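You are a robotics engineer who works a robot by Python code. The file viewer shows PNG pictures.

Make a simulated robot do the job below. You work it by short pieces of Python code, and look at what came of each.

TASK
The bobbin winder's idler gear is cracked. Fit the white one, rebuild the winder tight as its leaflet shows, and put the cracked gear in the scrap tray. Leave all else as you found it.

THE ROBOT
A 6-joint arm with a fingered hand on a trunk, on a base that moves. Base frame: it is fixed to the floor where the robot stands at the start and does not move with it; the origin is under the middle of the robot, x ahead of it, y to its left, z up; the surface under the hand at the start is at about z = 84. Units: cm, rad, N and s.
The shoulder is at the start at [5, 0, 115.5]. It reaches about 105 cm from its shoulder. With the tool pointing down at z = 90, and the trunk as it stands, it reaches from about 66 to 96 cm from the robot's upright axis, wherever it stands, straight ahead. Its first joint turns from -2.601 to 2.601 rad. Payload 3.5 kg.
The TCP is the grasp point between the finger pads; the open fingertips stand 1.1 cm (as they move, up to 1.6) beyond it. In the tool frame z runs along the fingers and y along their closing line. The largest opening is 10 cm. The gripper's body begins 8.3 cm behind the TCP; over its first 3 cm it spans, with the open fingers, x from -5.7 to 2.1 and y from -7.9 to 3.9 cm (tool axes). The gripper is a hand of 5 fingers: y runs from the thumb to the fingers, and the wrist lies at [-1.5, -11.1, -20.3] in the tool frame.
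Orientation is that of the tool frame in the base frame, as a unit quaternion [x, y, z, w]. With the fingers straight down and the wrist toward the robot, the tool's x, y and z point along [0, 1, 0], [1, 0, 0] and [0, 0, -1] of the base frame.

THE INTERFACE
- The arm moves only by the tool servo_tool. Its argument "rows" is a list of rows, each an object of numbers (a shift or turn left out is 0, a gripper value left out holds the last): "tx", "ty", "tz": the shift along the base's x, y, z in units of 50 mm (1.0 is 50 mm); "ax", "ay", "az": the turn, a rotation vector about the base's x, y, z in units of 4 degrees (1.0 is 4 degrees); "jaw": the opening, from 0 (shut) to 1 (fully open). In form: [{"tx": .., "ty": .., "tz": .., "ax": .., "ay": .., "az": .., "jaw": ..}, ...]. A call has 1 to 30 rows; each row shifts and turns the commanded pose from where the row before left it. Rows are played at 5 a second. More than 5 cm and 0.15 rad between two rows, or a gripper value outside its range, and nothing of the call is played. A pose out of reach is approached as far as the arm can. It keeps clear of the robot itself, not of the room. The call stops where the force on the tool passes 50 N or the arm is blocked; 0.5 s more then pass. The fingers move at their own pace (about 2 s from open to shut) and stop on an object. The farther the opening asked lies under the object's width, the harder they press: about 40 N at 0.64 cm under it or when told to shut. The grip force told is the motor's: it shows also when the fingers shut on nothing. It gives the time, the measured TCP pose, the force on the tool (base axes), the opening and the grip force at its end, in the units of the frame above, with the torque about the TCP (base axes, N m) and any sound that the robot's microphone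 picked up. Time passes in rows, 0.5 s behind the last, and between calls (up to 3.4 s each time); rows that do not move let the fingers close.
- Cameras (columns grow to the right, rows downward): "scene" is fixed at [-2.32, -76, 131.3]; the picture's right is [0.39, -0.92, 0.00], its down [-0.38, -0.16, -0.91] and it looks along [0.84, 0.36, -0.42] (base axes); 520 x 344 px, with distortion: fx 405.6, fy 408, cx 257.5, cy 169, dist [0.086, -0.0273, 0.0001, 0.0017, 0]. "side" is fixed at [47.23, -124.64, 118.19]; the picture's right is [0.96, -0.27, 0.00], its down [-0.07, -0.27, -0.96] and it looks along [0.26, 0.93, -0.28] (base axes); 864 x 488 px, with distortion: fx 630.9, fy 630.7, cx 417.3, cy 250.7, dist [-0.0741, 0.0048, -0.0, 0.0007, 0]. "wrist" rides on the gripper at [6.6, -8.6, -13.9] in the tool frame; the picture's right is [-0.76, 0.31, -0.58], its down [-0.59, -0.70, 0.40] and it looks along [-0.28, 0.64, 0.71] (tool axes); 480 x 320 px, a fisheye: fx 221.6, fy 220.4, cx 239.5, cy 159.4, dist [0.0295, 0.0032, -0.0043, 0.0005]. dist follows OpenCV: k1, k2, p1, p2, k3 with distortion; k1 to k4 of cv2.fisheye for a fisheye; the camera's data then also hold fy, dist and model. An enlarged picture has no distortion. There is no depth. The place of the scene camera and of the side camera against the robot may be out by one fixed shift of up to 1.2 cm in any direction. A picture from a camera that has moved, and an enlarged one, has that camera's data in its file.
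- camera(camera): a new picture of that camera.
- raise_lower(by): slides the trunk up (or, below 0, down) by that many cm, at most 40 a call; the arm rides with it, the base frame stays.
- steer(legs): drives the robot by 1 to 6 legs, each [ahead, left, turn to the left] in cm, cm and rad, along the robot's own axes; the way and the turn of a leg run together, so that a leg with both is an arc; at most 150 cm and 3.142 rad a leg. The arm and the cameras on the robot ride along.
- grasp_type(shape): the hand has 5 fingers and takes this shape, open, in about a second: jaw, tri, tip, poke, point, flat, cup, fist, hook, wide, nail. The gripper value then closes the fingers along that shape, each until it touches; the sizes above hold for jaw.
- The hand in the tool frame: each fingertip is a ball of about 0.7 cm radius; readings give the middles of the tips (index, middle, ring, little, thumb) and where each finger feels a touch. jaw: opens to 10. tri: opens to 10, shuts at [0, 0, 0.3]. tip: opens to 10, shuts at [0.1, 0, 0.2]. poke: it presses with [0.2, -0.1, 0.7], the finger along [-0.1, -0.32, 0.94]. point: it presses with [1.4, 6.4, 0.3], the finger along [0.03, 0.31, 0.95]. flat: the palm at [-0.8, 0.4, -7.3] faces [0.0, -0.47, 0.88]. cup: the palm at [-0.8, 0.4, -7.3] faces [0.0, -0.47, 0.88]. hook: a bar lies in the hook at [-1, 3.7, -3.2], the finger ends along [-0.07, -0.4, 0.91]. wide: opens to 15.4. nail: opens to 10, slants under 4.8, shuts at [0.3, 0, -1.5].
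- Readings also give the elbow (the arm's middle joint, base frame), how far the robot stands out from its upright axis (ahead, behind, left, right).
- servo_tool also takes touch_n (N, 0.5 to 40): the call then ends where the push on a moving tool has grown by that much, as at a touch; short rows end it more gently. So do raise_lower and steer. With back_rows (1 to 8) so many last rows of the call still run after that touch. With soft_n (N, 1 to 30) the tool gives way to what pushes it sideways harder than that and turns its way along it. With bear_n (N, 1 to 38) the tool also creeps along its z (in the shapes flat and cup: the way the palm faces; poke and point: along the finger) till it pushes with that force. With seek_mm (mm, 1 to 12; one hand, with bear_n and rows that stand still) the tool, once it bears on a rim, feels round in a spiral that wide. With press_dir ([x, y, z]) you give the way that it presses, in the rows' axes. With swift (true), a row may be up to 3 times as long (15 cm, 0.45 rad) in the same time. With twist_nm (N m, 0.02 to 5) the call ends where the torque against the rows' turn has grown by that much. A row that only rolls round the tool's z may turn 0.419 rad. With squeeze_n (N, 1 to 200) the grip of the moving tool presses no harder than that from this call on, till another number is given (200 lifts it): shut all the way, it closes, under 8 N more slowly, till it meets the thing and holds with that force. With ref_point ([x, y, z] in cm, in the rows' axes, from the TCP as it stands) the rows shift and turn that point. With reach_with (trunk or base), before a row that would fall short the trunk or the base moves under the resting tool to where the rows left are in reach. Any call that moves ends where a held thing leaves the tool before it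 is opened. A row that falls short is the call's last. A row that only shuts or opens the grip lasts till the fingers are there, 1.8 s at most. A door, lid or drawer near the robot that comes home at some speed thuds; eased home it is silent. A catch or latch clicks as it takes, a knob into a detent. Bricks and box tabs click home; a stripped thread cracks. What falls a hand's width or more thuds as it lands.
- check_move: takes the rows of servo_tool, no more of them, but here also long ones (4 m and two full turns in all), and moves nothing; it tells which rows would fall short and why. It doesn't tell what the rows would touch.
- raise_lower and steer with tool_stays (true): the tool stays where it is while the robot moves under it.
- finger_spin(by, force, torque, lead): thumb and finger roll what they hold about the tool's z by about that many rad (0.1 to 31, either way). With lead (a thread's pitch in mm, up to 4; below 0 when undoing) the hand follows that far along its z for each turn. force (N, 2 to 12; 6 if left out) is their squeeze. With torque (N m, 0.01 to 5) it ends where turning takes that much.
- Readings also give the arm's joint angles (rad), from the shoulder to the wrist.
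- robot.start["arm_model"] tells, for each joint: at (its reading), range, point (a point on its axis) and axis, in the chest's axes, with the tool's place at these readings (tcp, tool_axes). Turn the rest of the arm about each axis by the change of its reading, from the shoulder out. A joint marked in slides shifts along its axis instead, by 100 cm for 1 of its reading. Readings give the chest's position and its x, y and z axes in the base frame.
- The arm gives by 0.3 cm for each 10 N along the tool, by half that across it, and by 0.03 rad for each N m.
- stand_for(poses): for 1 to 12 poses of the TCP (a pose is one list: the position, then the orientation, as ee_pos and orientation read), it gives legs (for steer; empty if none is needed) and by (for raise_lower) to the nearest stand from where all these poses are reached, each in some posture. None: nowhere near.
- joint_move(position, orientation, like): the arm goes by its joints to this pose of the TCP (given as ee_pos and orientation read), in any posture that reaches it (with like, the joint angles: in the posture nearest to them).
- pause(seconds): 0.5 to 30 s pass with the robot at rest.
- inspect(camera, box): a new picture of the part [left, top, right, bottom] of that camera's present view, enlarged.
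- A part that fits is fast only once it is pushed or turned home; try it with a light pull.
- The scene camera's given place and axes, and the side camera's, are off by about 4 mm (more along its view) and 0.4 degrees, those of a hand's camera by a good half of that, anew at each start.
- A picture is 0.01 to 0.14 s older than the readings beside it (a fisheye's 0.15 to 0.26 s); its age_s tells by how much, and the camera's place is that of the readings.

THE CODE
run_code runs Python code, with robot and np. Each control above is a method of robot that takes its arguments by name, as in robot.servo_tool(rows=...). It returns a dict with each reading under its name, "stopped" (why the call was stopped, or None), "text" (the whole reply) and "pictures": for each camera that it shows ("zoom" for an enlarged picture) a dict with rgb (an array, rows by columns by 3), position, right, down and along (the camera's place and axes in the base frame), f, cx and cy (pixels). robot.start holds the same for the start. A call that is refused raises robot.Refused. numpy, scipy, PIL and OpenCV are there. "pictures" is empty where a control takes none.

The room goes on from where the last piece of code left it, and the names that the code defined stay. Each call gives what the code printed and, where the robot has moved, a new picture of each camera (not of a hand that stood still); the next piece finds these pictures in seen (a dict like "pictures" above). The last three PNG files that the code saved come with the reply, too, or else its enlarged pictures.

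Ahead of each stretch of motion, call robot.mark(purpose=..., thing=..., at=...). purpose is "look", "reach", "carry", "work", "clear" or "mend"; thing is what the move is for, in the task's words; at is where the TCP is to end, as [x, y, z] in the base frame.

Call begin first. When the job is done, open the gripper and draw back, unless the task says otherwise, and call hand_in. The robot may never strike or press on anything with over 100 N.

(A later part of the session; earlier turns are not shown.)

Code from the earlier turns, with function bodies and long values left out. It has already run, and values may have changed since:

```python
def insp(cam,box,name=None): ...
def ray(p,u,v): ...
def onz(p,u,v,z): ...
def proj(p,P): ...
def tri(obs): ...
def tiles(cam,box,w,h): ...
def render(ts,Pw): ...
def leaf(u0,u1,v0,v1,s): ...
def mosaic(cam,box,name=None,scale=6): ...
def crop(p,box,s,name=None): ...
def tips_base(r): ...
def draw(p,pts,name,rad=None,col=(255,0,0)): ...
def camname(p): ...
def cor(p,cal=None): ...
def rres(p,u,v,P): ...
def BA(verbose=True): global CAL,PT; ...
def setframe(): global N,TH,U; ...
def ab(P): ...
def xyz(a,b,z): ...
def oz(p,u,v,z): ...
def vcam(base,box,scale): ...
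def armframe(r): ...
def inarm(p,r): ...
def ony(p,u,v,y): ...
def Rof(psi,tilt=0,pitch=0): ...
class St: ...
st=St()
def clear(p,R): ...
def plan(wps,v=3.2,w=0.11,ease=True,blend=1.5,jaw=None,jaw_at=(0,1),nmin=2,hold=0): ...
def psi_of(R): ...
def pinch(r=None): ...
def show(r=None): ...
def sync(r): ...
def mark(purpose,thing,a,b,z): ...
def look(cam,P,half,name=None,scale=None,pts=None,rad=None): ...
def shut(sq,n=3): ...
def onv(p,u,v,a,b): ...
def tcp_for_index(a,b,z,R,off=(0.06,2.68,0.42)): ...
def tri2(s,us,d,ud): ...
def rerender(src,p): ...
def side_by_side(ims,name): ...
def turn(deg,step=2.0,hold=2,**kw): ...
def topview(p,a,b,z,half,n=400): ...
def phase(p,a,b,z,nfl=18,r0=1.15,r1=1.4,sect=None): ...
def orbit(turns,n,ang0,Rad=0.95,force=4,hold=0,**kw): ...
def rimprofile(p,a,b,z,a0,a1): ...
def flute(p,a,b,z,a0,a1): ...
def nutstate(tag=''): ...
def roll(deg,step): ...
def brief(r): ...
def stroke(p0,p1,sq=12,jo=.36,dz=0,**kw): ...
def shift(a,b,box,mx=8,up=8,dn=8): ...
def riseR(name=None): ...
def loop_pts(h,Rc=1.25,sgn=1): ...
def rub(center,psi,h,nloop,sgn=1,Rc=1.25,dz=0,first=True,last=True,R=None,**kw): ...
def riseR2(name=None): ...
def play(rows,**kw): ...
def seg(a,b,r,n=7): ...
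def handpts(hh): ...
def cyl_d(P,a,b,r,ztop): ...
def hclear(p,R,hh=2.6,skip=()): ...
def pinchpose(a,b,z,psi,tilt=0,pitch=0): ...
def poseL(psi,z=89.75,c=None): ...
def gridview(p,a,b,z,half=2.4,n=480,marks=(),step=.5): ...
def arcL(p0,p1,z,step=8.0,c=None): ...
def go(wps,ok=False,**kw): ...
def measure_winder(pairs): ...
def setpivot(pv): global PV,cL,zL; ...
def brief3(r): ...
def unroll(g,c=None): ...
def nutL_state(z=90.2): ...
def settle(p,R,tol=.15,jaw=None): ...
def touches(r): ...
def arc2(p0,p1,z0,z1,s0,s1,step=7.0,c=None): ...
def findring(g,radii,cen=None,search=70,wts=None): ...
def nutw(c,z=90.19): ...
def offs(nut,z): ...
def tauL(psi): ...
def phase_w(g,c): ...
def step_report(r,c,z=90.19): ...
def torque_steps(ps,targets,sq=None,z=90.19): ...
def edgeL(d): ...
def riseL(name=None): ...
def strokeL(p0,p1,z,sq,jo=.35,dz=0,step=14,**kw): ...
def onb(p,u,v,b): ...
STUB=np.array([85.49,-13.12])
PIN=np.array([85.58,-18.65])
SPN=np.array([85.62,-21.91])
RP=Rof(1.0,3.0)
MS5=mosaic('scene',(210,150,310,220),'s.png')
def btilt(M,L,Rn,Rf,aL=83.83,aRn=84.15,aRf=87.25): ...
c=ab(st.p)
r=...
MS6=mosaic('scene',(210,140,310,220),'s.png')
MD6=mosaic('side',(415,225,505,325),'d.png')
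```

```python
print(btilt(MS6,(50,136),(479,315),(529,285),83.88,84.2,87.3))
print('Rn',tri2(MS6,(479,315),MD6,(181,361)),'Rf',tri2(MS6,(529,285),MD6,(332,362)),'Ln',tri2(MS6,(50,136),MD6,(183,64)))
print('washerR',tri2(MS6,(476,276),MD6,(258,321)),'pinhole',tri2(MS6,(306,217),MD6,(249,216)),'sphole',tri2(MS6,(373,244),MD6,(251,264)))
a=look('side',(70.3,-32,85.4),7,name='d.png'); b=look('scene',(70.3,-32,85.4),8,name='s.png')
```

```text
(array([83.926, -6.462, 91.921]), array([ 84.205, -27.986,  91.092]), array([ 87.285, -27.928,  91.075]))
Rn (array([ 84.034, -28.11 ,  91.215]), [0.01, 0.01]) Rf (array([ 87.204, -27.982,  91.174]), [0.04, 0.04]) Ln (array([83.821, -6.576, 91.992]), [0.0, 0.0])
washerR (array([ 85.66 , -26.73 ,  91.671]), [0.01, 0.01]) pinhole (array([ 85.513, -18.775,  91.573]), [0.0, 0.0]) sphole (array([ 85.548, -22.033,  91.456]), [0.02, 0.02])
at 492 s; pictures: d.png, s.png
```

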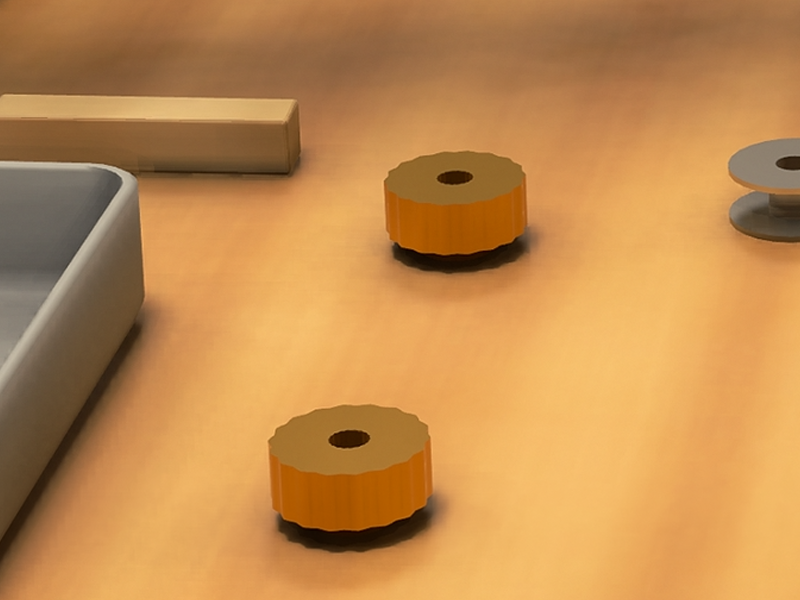

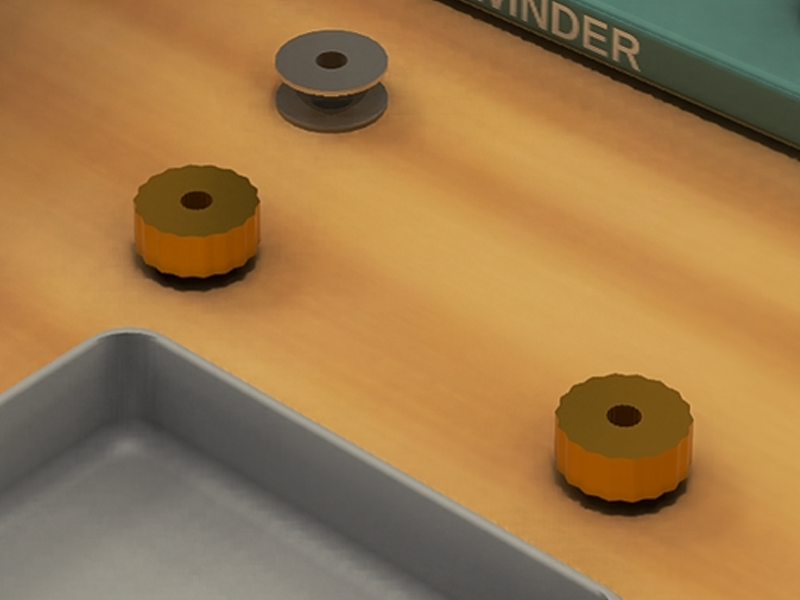

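```python
nL=tri2(b,(196,200),a,(455,177))[0]; nR=tri2(b,(624,415),a,(349,439))[0]; print(nL,nR)
mid=(nL+nR)/2; yaw=np.degrees(np.arctan2(nR[0]-nL[0],nL[1]-nR[1])); print(mid,yaw)
c=ab(st.p); off=c-np.array([85.52,-17.3,91.6])
tgt=np.array([mid[0],mid[1],86.07])+off
RL=Rof(1.0+yaw-0.56,1.2)
mark('carry','bridge',*tgt)
r=go([(xyz(c[0],c[1],c[2]+1.8),RP),(xyz(c[0]-2.5,c[1]-1.5,c[2]+2.2),RP),(xyz(tgt[0]+2.5,tgt[1]+2.5,91.0),RL),(xyz(tgt[0],tgt[1],88.6),RL),(xyz(tgt[0],tgt[1],tgt[2]+0.9),RL)],v=1.5,blend=1.0,hold=1,ok=True)
a=look('side',(70.3,-32,86.4),8,name='d.png'); b=look('scene',(70.3,-32,86.4),12,name='s.png')
```

```text
[ 70.221 -26.456  85.447] [ 70.392 -37.575  85.45 ]
[ 70.306 -32.015  85.449] 0.8777646789434638
t 496.9 tcp [ 70.627 -32.038  86.89 ] cmd [ 70.64  -32.022  86.784] psi 1.7 F [ 0.283  0.728 -0.7  ] T [ 0.006 -0.019 -0.04 ] gap 2.7 grip 10.1 chest z 121.63
   idx [ 72.438 -31.993  86.486] thumb [ 68.289 -32.101  86.542] mid [ 70.364 -32.047  86.514] clear 9.2 L 55.5
   > touch: [[0.08, 1.27, 0.35], -, -, -, [0.07, -1.89, 0.37]]
   > joints allow a turn about the tool's z of: [2.793, -2.967]
   > stops so far: 1
at 497 s; pictures: scene, wrist, side, d.png, s.png
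```

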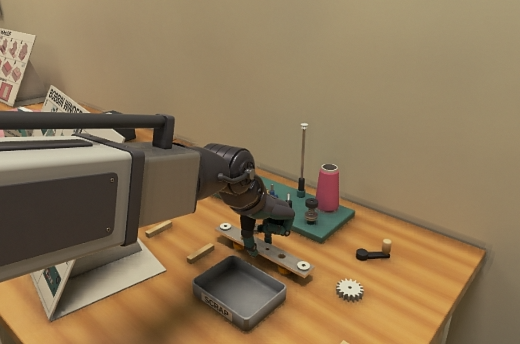

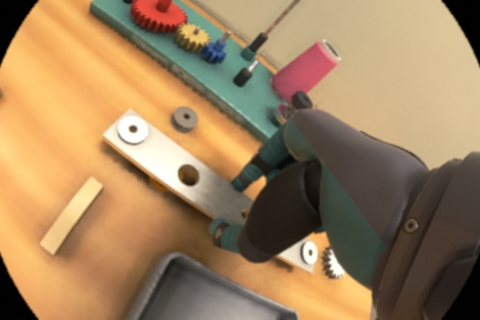

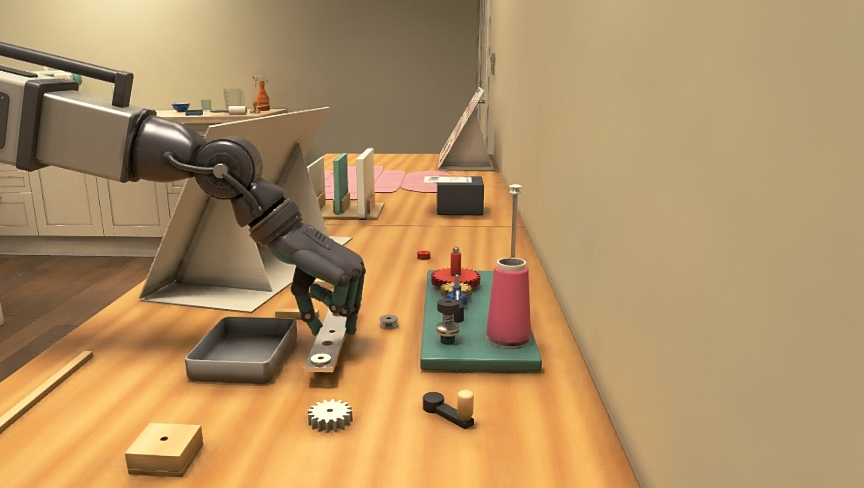

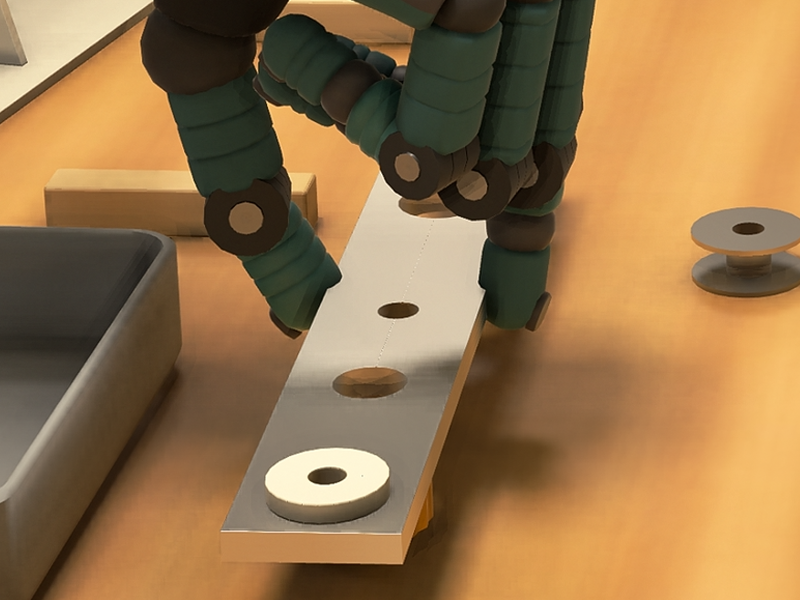

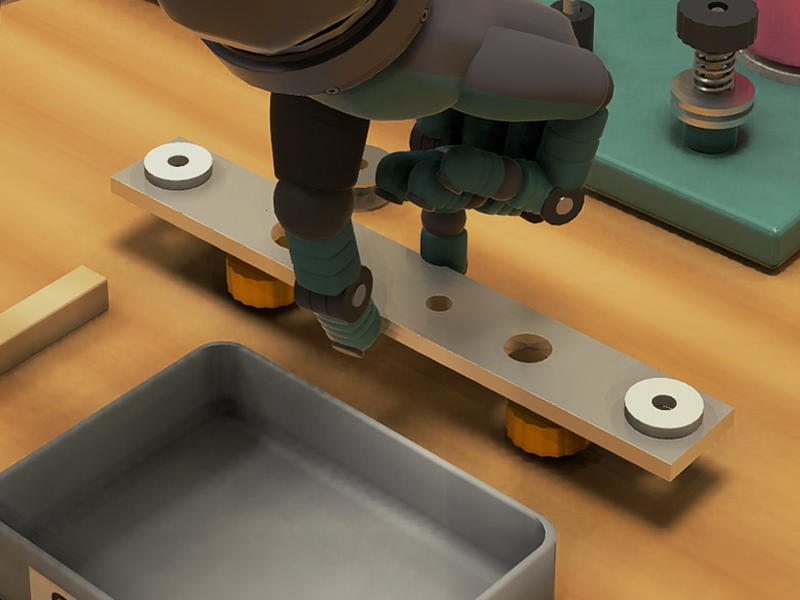

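```python
print('pinhole',tri2(b,(439,303),a,(398,310)),'sph',tri2(b,(528,348),a,(370,383)),'washerR',tri2(b,(664,402),a,(327,476)))
print('Rn',tri2(b,(670,466),a,(221,531)),'Rf',tri2(b,(734,409),a,(403,534)),'Ln',onv(b,111,177,68.55,-21.3))
c=ab(st.p)
r=go([(xyz(c[0],c[1],c[2]-1.0),RL)],v=0.2,servo=dict(touch_n=2.0),hold=2,ok=True)
r=robot.pause(seconds=0.5); print(r['text'][:400])
```

```text
pinhole (array([ 70.37 , -33.353,  86.847]), [0.01, 0.01]) sph (array([ 70.445, -36.643,  86.784]), [0.01, 0.01]) washerR (array([ 70.594, -41.31 ,  87.134]), [0.02, 0.02])
Rn (array([ 68.971, -42.681,  86.676]), [0.01, 0.01]) Rf (array([ 72.165, -42.604,  86.668]), [0.01, 0.01]) Ln [ 68.497 -21.253  87.038]
t 499.0 tcp [ 70.665 -32.121  86.02 ] cmd [ 70.64  -32.022  86.024] psi 1.7 F [ 0.159 -0.474  0.7  ] T [-0.003  0.009  0.   ] gap 2.72 grip 10.1 chest z 121.61
   idx [ 72.476 -32.075  85.616] thumb [ 68.327 -32.183  85.672] mid [ 70.402 -32.129  85.644] clear 9.5 L 56.0
   > touch: [[0.0, 1.27, 0.42], -, -, -, [0.01, -1.91, 0.31]]
   > joints allow a turn about the tool's z of: [2.793, -2.967]
   > stops so far: 1
   > stopped in row 8: the force on the tool changed by as much as was asked; the commanded pose now lies on the row's line, as far along as the tool got
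time: 499.5
ee_pos: [56.75, -52.96, 86.02]
orientation: [0.803, 0.596, 0.011, -0.006]
force: [1.0, 0.9, 0.3]
mean force: [-0.09, 0.19, 0.64]
wrist_torque: [0.0, 0.02, -0.03]
finger_gap: 2.72
grip_force: 9.2
shape: tip
fingertips: [[-0.02, 1.81, 0.41], [-0.8, -1.57, -4.95], [-2.33, -1.92, -5.44], [-3.18, -1.67, -6.22], [0.0, -2.34, 0.34]]
touch: [[-0.02, 1.25, 0.31], -, -, -, [-0.01, -1.85, 0.33]]
at 499 s; pictures: scene, wrist, side
```

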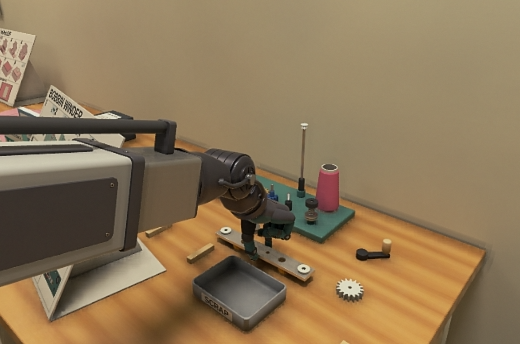

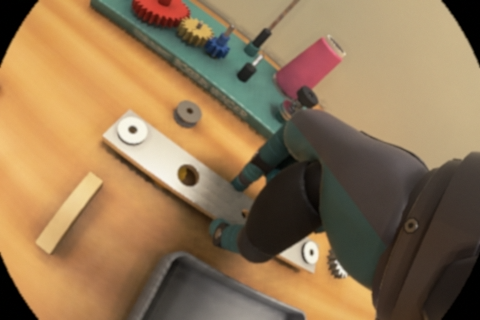

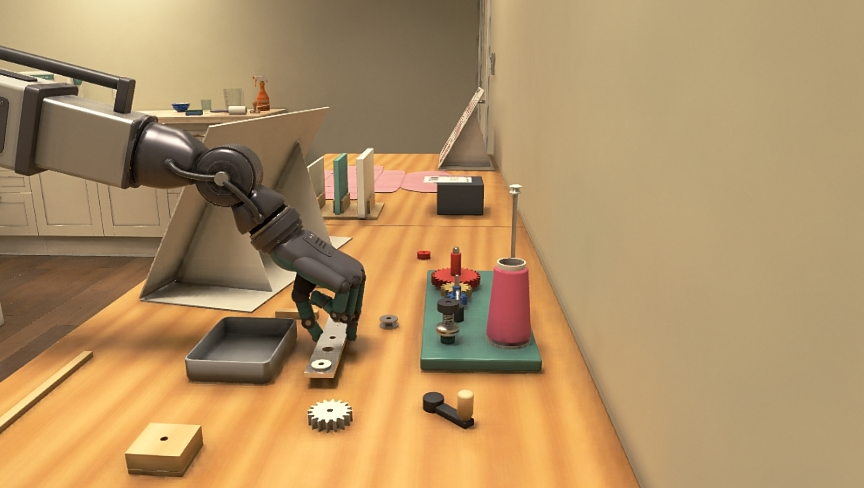

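```python
BRc=ab(st.p).copy(); BRr=dict(st.r)
for psi in (0,11,22,33):
    R=Rof(psi,0); p=pinchpose(85.58,-18.65,87.15,psi)
    print(psi,np.round(ab(p[0]),2),np.round(clear(*p),2),hclear(*p))
mark('clear','bridge',BRc[0],BRc[1],89)
play([dict(jaw=0.30),dict(jaw=0.36),dict(jaw=0.44)],quiet=True)
mark('reach','cracked idler gear',85.8,-18.65,87.45)
go([(xyz(BRc[0],BRc[1],89.0),RL),(xyz(73,-29.5,92.5),Rof(5,0.5)),(xyz(79.5,-23,94.5),Rof(10,0))],v=2.2,jaw=0.62,jaw_at=(0.3,1))
MS7=mosaic('scene',(222,165,302,215),'s.png',scale=6); MD7=mosaic('side',(420,255,495,325),'d.png')
pw=robot.camera(camera='wrist')['pictures']['wrist']
ims=[topview(q,85.58,-18.0,87.65,6,480) for q in (MS7,MD7,pw)]
side_by_side(ims,'t.png')
```

```text
0 [ 85.58 -18.65  87.47] [ 2.18 72.84] (0.08, 'spindle')
11 [ 85.58 -18.65  87.47] [ 3.68 72.73] (0.14, 'spindle')
22 [ 85.58 -18.65  87.47] [ 5.15 73.09] (0.16, 'spindle')
33 [ 85.58 -18.65  87.47] [ 6.51 73.89] (0.17, 'spindle')
t 505.2 tcp [ 79.535 -23.01   94.53 ] cmd [ 79.472 -22.988  94.524] psi 10.3 F [-0.064  0.19   0.2  ] T [-0.022 -0.029  0.04 ] gap 6.13 grip 0.2 chest z 121.61
   idx [ 83.318 -22.3    93.983] thumb [ 75.693 -23.738  94.267] mid [ 79.505 -23.019  94.125] clear 5.9 L 64.8
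   > joints allow a turn about the tool's z of: [2.094, -1.92]
   > stops so far: 1
at 505 s; pictures: scene, wrist, side, s.png, d.png, t.png
```

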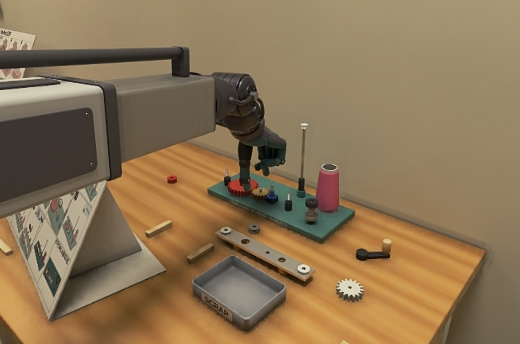

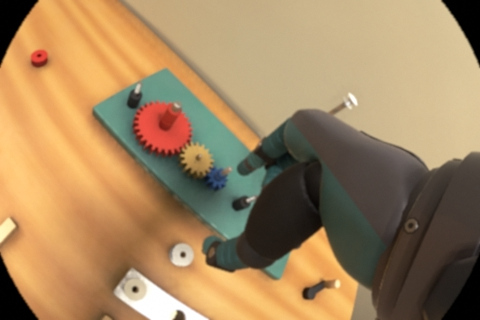

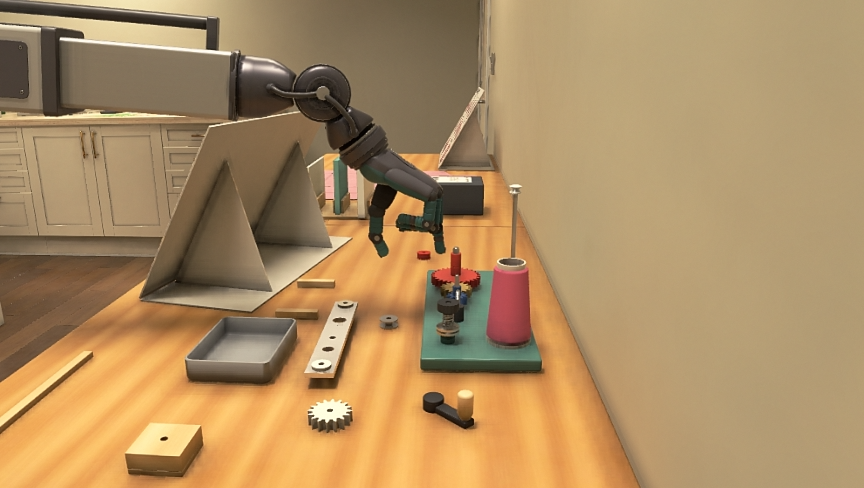

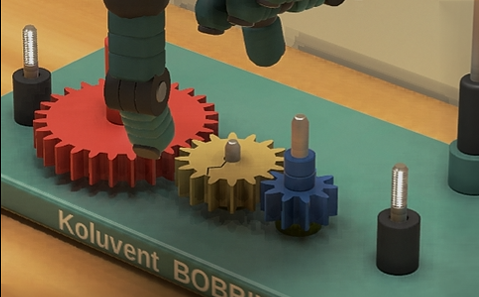

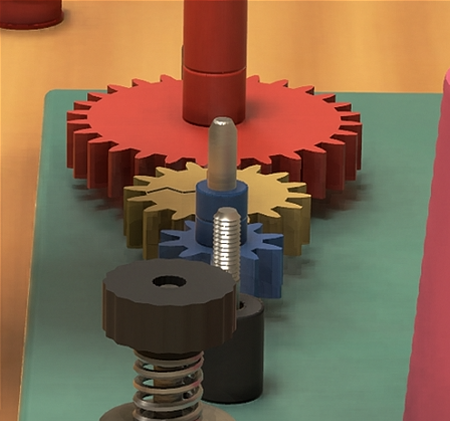

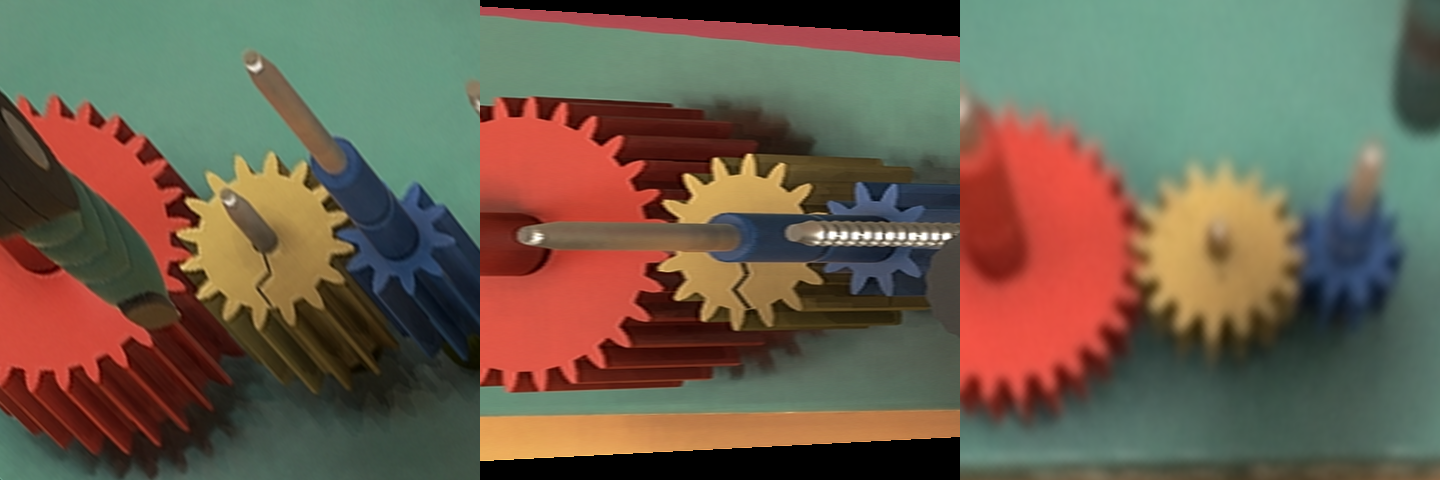

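```python
import cv2
def samp(p,A,B,z):
    P=np.array([xyz(a_,b_,z) for a_,b_ in zip(A.ravel(),B.ravel())])
    uv=np.array([proj(p,q) for q in P])[:,:2].astype(np.float32)
    return cv2.remap(np.asarray(p['rgb']).astype(np.float32),uv[:,0].reshape(A.shape),uv[:,1].reshape(A.shape),cv2.INTER_LINEAR)
def gphase(p,c,z,n,r0,r1,col,a0=0,a1=360,tol=35):
    th=np.radians(np.arange(a0,a1,1.0)); rr=np.linspace(r0,r1,5)
    T,Rr=np.meshgrid(th,rr); im=samp(p,c[0]+Rr*np.cos(T),c[1]+Rr*np.sin(T),z)
    if col is None: col=samp(p,c[0]+(r0-0.55)*np.cos(T[:1]),c[1]+(r0-0.55)*np.sin(T[:1]),z).reshape(-1,3); col=np.median(col,0)
    m=np.exp(-np.sum((im-col)**2,-1)/(2*tol**2)).mean(0); m=m-m.mean()
    F=(m*np.exp(1j*n*th)).mean()
    return round(np.degrees(np.angle(F))/n,2), round(abs(F),3)
for nm,q in (('scene',MS7),('side',MD7),('wrist',pw)):
    print(nm,'idler',gphase(q,PIN,87.65,16,1.9,2.15,None),'red',gphase(q,STUB,87.65,28,3.4,3.65,None),'blue',gphase(q,SPN,87.65,10,1.15,1.4,None))
a=look('side',(79.5,-25,96.5),5,name='d.png'); b=look('scene',(79.5,-25,96.5),6,name='s.png')
print(st.r['fingertips'])
R=st.R; P=st.p+R.apply([-3.2,-0.4,0]); print(ab(P))
for z in (96.5,97,97.5,98): print(z,np.round(proj(a,xyz(ab(P)[0],ab(P)[1],z))[:2]),np.round(proj(b,xyz(ab(P)[0],ab(P)[1],z))[:2]))
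```

```text
scene idler (np.float64(0.42), np.float64(0.012)) red (np.float64(-1.38), np.float64(0.006)) blue (np.float64(1.97), np.float64(0.007))
side idler (np.float64(-9.12), np.float64(0.019)) red (np.float64(-2.89), np.float64(0.001)) blue (np.float64(2.86), np.float64(0.015))
wrist idler (np.float64(4.59), np.float64(0.031)) red (np.float64(0.94), np.float64(0.017)) blue (np.float64(-7.64), np.float64(0.024))
[[0.02, 3.85, 0.54], [-0.91, -1.24, -3.32], [-2.43, -1.62, -4.06], [-3.3, -1.6, -4.89], [-0.03, -3.91, 0.27]]
[ 79.633 -26.208  94.524]
96.5 [413. 377.] [539. 303.]
97 [413. 337.] [540. 272.]
97.5 [412. 298.] [540. 242.]
98 [412. 259.] [541. 211.]
at 505 s; pictures: d.png, s.png
```

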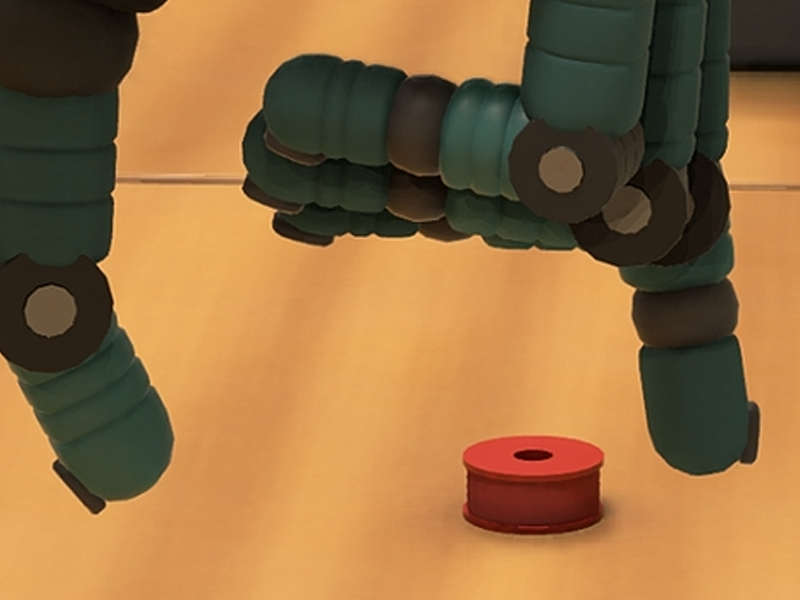

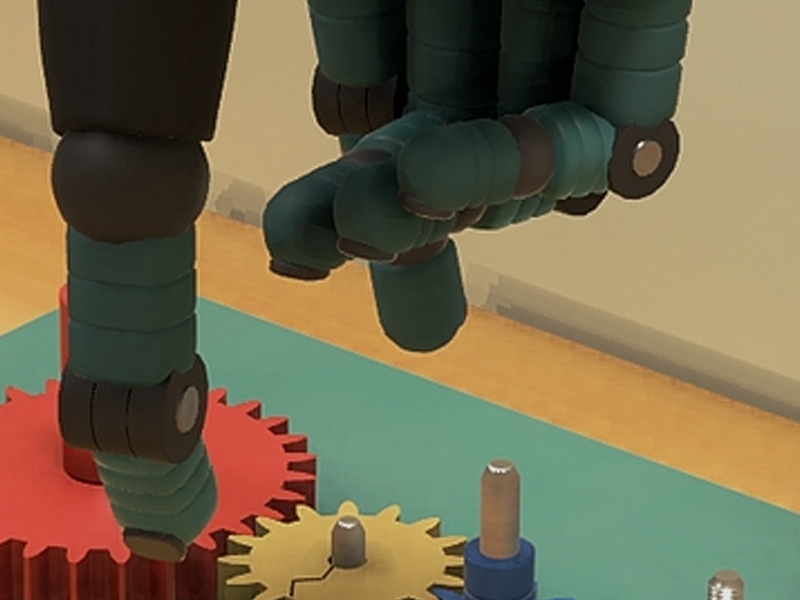

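```python
def gphase(p,c,z,n,r0,r1,a0=0,a1=360,tol=30,col=None,ret=False):
    half=r1+0.6; NN=400
    im=np.asarray(topview(p,c[0],c[1],z,half,NN)).astype(np.float32)
    k=NN/(2*half)
    th=np.radians(np.arange(a0,a1,0.5)); 
    def S(rr):
        T,Rr=np.meshgrid(th,rr)
        return cv2.remap(im,(NN/2-0.5-k*Rr*np.sin(T)).astype(np.float32),(NN/2-0.5-k*Rr*np.cos(T)).astype(np.float32),cv2.INTER_LINEAR)
    if col is None: col=np.median(S(np.array([r0-0.35])).reshape(-1,3),0)
    m=np.exp(-np.sum((S(np.linspace(r0,r1,5))-col)**2,-1)/(2*tol**2)).mean(0); m=m-m.mean()
    F=(m*np.exp(1j*n*th)).mean()
    return round(float(np.degrees(np.angle(F))/n),2), round(float(abs(F)),3)
for nm,q in (('scene',MS7),('side',MD7),('wrist',pw)):
    print(nm,'idler',gphase(q,PIN,87.65,16,1.85,2.1),'red',gphase(q,STUB,87.65,28,3.35,3.6),'blue',gphase(q,SPN,87.65,10,1.1,1.35))
WG=np.array([72.96,-49.06])
ws=look('scene',(WG[0],WG[1],85.3),3.5); wd=look('side',(WG[0],WG[1],85.3),3.5)
for q in (ws,wd): print('white',gphase(q,WG,85.27,16,1.85,2.1,tol=20))
side_by_side([gridview(q,WG[0],WG[1],85.27,2.8,480) for q in (ws,wd)],'t.png')
side_by_side([gridview(q,PIN[0],PIN[1],87.65,2.8,480) for q in (MS7,MD7)],'t2.png')
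```

```text
scene idler (-4.54, 0.131) red (-4.78, 0.176) blue (14.49, 0.103)
side idler (-4.9, 0.093) red (-4.63, 0.134) blue (13.59, 0.129)
wrist idler (1.13, 0.024) red (6.25, 0.023) blue (3.29, 0.045)
white (2.79, 0.245)
white (2.77, 0.255)
at 505 s; pictures: t.png, t2.png
```

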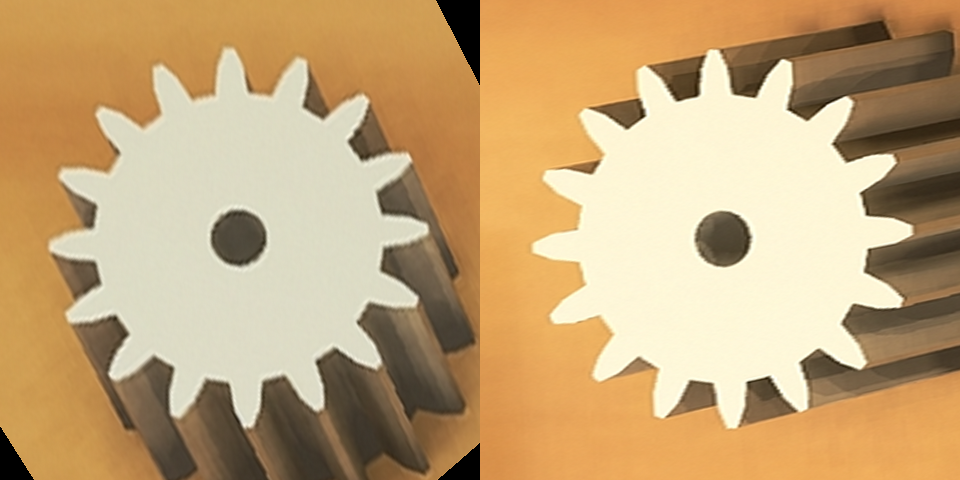

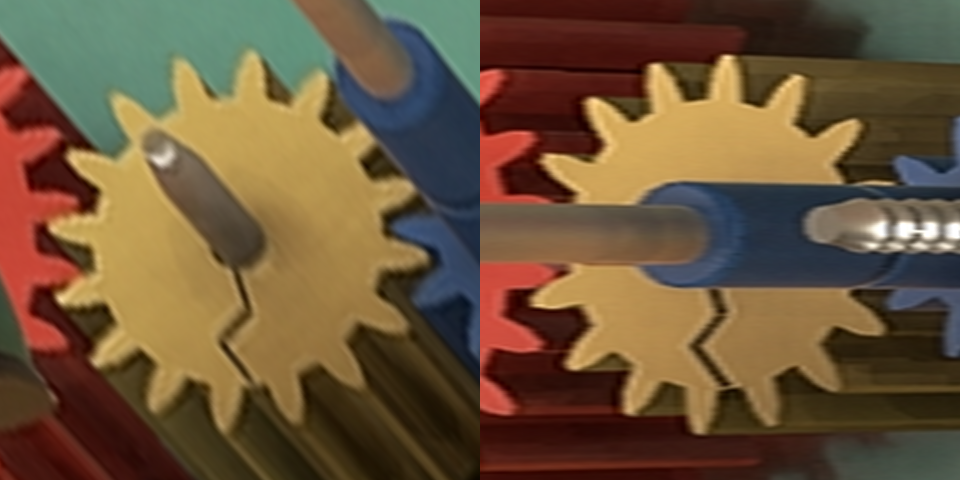

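```python
print('plate',onv(MS7,398,262,85.68,-26.58))
RI=Rof(6.5,0)
mark('reach','cracked idler gear',85.78,-18.63,87.25)
r=go([(xyz(84.6,-19.4,93.6),RI),(xyz(85.78,-18.63,91.5),RI),(xyz(85.78,-18.63,89.0),RI)],v=1.6,blend=1.0,jaw=0.6,hold=1)
a=look('side',(85.6,-18.65,88.0),4.5,name='d.png'); b=look('scene',(85.6,-18.65,88.0),4.5,name='s.png')
print(st.r['fingertips'])
```

```text
plate [ 85.712 -26.623  86.012]
t 507.7 tcp [ 85.786 -18.789  89.11 ] cmd [ 85.769 -18.655  89.024] psi 7.1 F [-0.568 -0.507 -0.5  ] T [ 0.016 -0.016  0.   ] gap 5.83 grip 0.1 chest z 121.61
   idx [ 89.485 -18.305  88.755] thumb [ 82.068 -19.273  88.755] mid [ 85.776 -18.789  88.755] clear 3.3 L 72.5
   > joints allow a turn about the tool's z of: [1.222, -1.222]
   > stops so far: 1
[[0.02, 3.73, 0.36], [-0.91, -1.24, -3.32], [-2.43, -1.62, -4.06], [-3.3, -1.6, -4.89], [-0.02, -3.75, 0.35]]
at 508 s; pictures: scene, wrist, side, d.png, s.png
```

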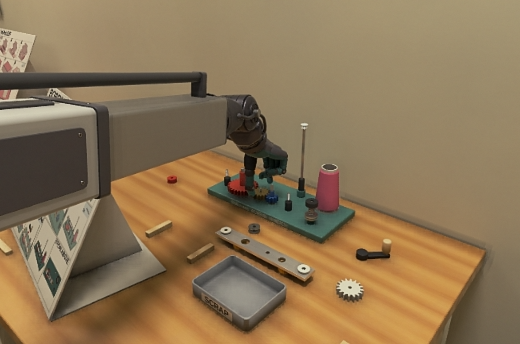

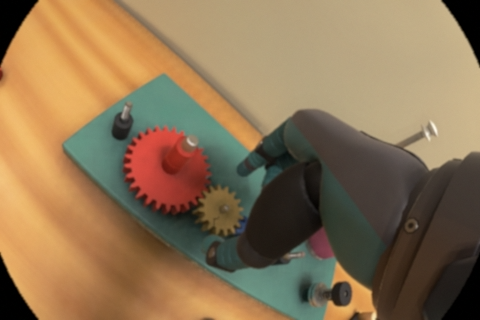

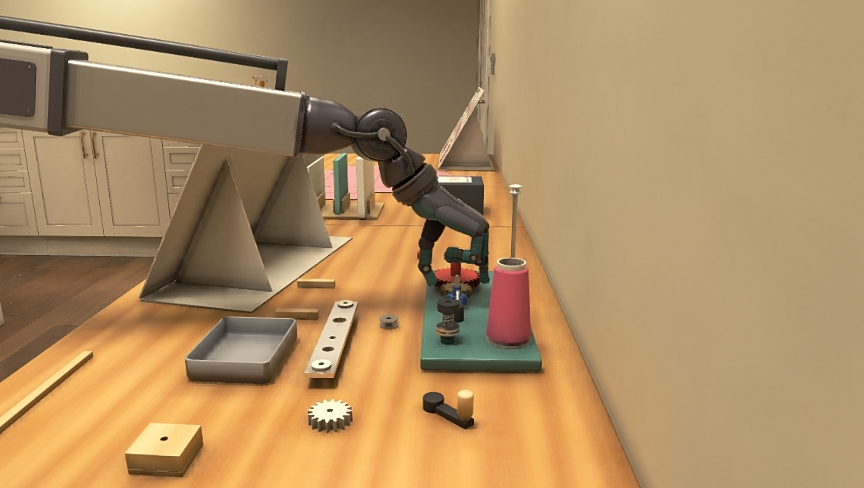

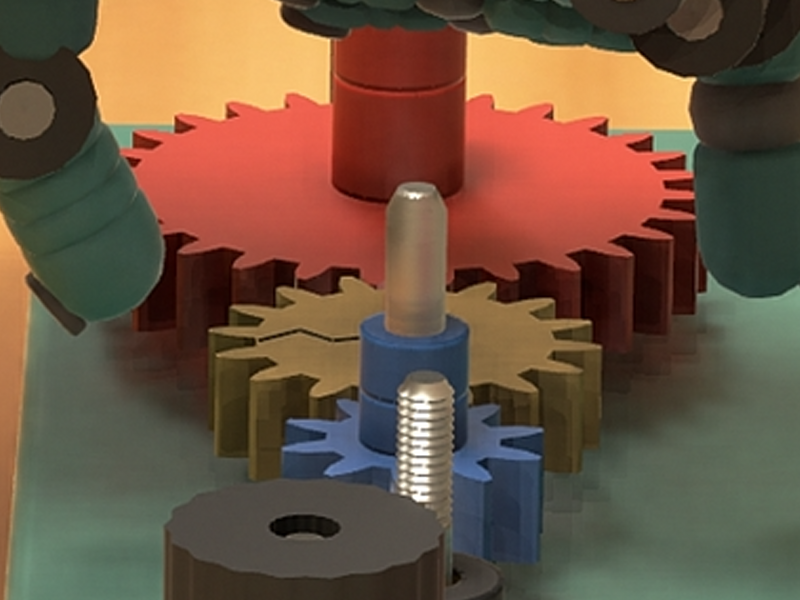

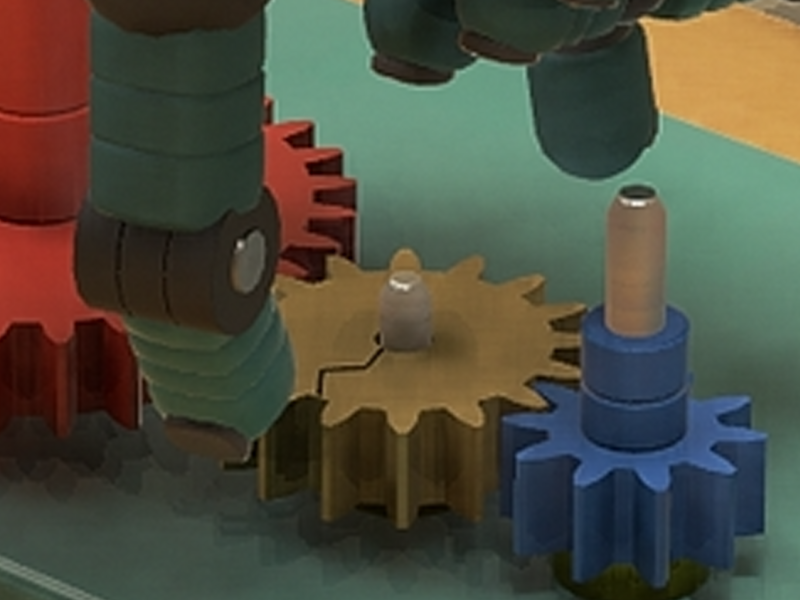

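```python
th=tri2(b,(221,372),a,(96,254))[0]; ix=tri2(b,(595,118),a,(757,238))[0]; print(th,ix,(th+ix)/2)
m=(th+ix)/2; c=ab(st.p)
print('pin top',onv(b,404,279,85.58,-18.65))
d=np.array([85.58+0.2-m[0],-18.65+0.025-m[1],87.1-m[2]]); print(d)
r=go([(xyz(*(c+d)),RI)],v=0.6,servo=dict(touch_n=3),hold=1)
r=shut(8,3)
print(st.r['fingertips'])
a=look('side',(85.6,-18.65,88.0),4.5,name='d.png'); b=look('scene',(85.6,-18.65,88.0),4.5,name='s.png')
```

```text
[ 82.045 -19.015  88.75 ] [ 89.497 -18.135  88.784] [ 85.771 -18.575  88.767]
pin top [ 85.554 -18.62   88.402]
[ 0.009 -0.05  -1.667]
t 509.1 tcp [ 85.808 -18.697  87.6  ] cmd [ 85.785 -18.703  87.374] psi 7.0 F [-0.223  0.664  0.2  ] T [-0.032 -0.    -0.02 ] gap 5.83 grip 0.1 chest z 121.61
   idx [ 89.508 -18.224  87.245] thumb [ 82.088 -19.171  87.245] mid [ 85.798 -18.698  87.245] clear 3.2 L 72.8
   > joints allow a turn about the tool's z of: [1.222, -1.222]
   > stops so far: 1
t 511.0 tcp [ 85.814 -18.716  87.6  ] cmd [ 85.785 -18.703  87.374] psi 7.1 F [ 0.54  -0.979 -0.5  ] T [-0.     0.032  0.01 ] gap 3.89 grip 8.7 chest z 121.71
   idx [ 88.068 -18.363  87.183] thumb [ 82.968 -19.082  87.286] mid [ 85.518 -18.722  87.235] clear 3.3 L 72.7
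   > mean force: [-0.04, -0.09, 0.14]
   > touch: [[0.1, 1.92, 0.38], -, -, -, [0.04, -2.48, 0.36]]
   > joints allow a turn about the tool's z of: [1.222, -1.222]
   > stops so far: 1
[[0.07, 2.28, 0.42], [-0.94, -1.46, -3.99], [-2.27, -1.73, -4.74], [-3.19, -1.66, -5.61], [-0.01, -2.87, 0.31]]
at 511 s; pictures: scene, wrist, side, d.png, s.png
```

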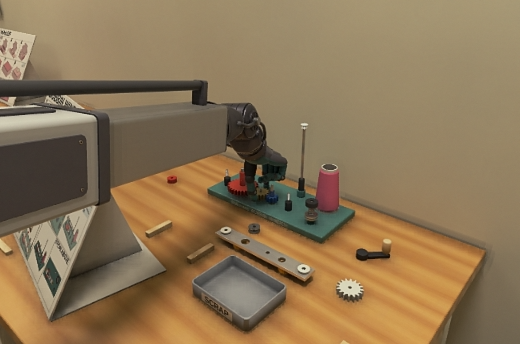

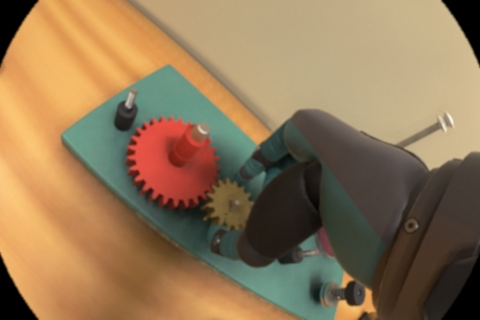

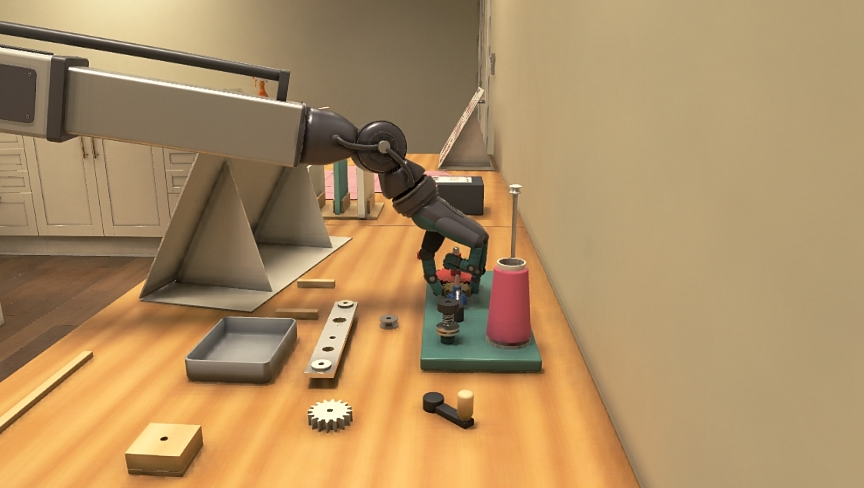

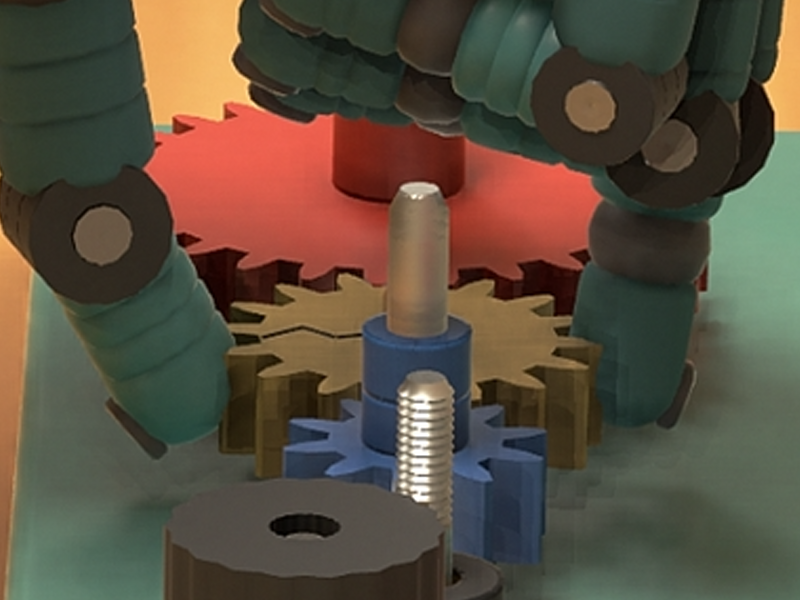

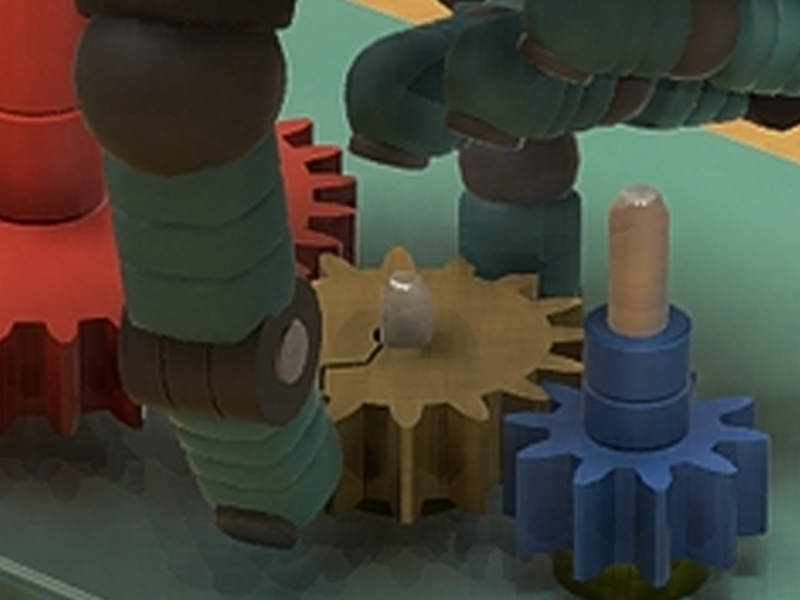

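```python
IGc=ab(st.p).copy(); IGr=dict(st.r); IGw=robot.camera(camera='wrist')['pictures']['wrist']; IGs,IGd=b,a
t=look('scene',(59.2,-36.7,86),11,name='s.png')
side_by_side([gridview(t,59.2,-36.7,86.8,9,640,step=1.0)],'t.png')
for psi in (20,30,40,50):
  for aa in (59.5,60,60.5):
    print(psi,aa,[np.round(clear(xyz(aa,-37,z),Rof(psi)),1) for z in (85.5,91)])
```

```text
20 59.5 [array([15.3, 46.1]), array([15. , 44.5])]
20 60 [array([15.3, 46.5]), array([14.9, 45. ])]
20 60.5 [array([15.3, 47. ]), array([14.9, 45.4])]
30 59.5 [array([16.9, 47.1]), array([16.5, 45.6])]
30 60 [array([16.9, 47.6]), array([16.5, 46.1])]
30 60.5 [array([16.9, 48.1]), array([16.5, 46.5])]
40 59.5 [array([18.3, 48.5]), array([17.9, 47. ])]
40 60 [array([18.3, 48.9]), array([17.9, 47.4])]
40 60.5 [array([18.4, 49.4]), array([17.9, 47.9])]
50 59.5 [array([19.6, 50.1]), array([19.1, 48.6])]
50 60 [array([19.6, 50.5]), array([19.2, 49.1])]
50 60.5 [array([19.6, 51. ]), array([19.2, 49.6])]
at 511 s; pictures: s.png, t.png
```

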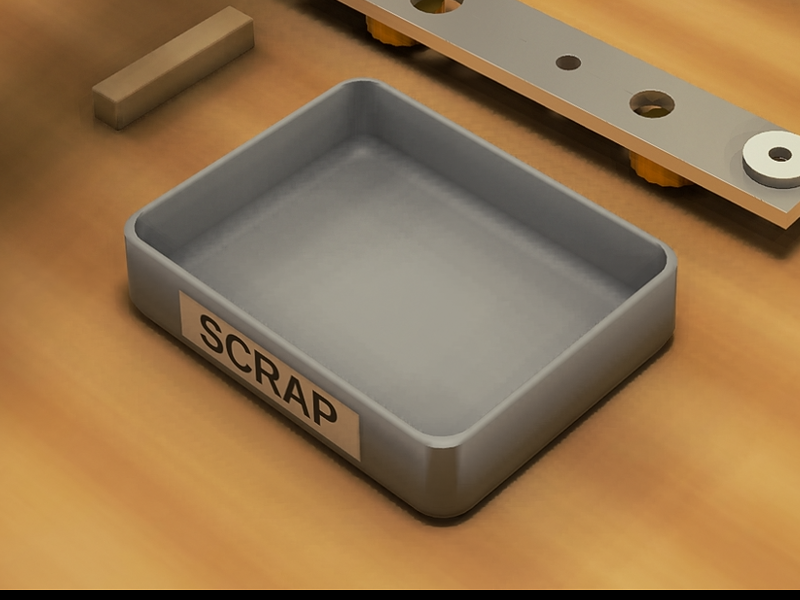

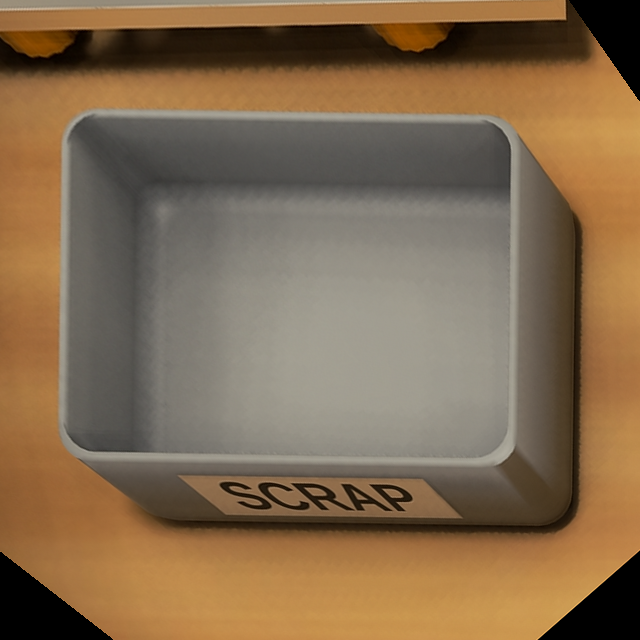

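```python
mark('carry','cracked idler gear',60.6,-36.2,85.5)
c=ab(st.p)
r=go([(xyz(c[0],c[1],c[2]+2.7),RI)],v=0.45,servo=dict(touch_n=5),ok=True)
a=look('side',(85.6,-18.65,88.3),4.5,name='d.png'); b=look('scene',(85.6,-18.65,88.3),4.5,name='s.png')
```

```text
t 513.1 tcp [ 85.998 -18.76   90.22 ] cmd [ 85.785 -18.703  90.074] psi 7.1 F [-0.095 -0.032  0.4  ] T [0.003 0.022 0.01 ] gap 4.01 grip 3.5 chest z 121.71
   idx [ 88.211 -18.482  89.843] thumb [ 83.01  -19.204  89.916] mid [ 85.61  -18.843  89.879] clear 3.4 L 72.4
   > touch: [[0.07, 1.8, 0.29], -, -, -, [0.05, -2.33, 0.28]]
   > joints allow a turn about the tool's z of: [1.222, -1.222]
   > stops so far: 1
at 513 s; pictures: scene, wrist, side, d.png, s.png
```

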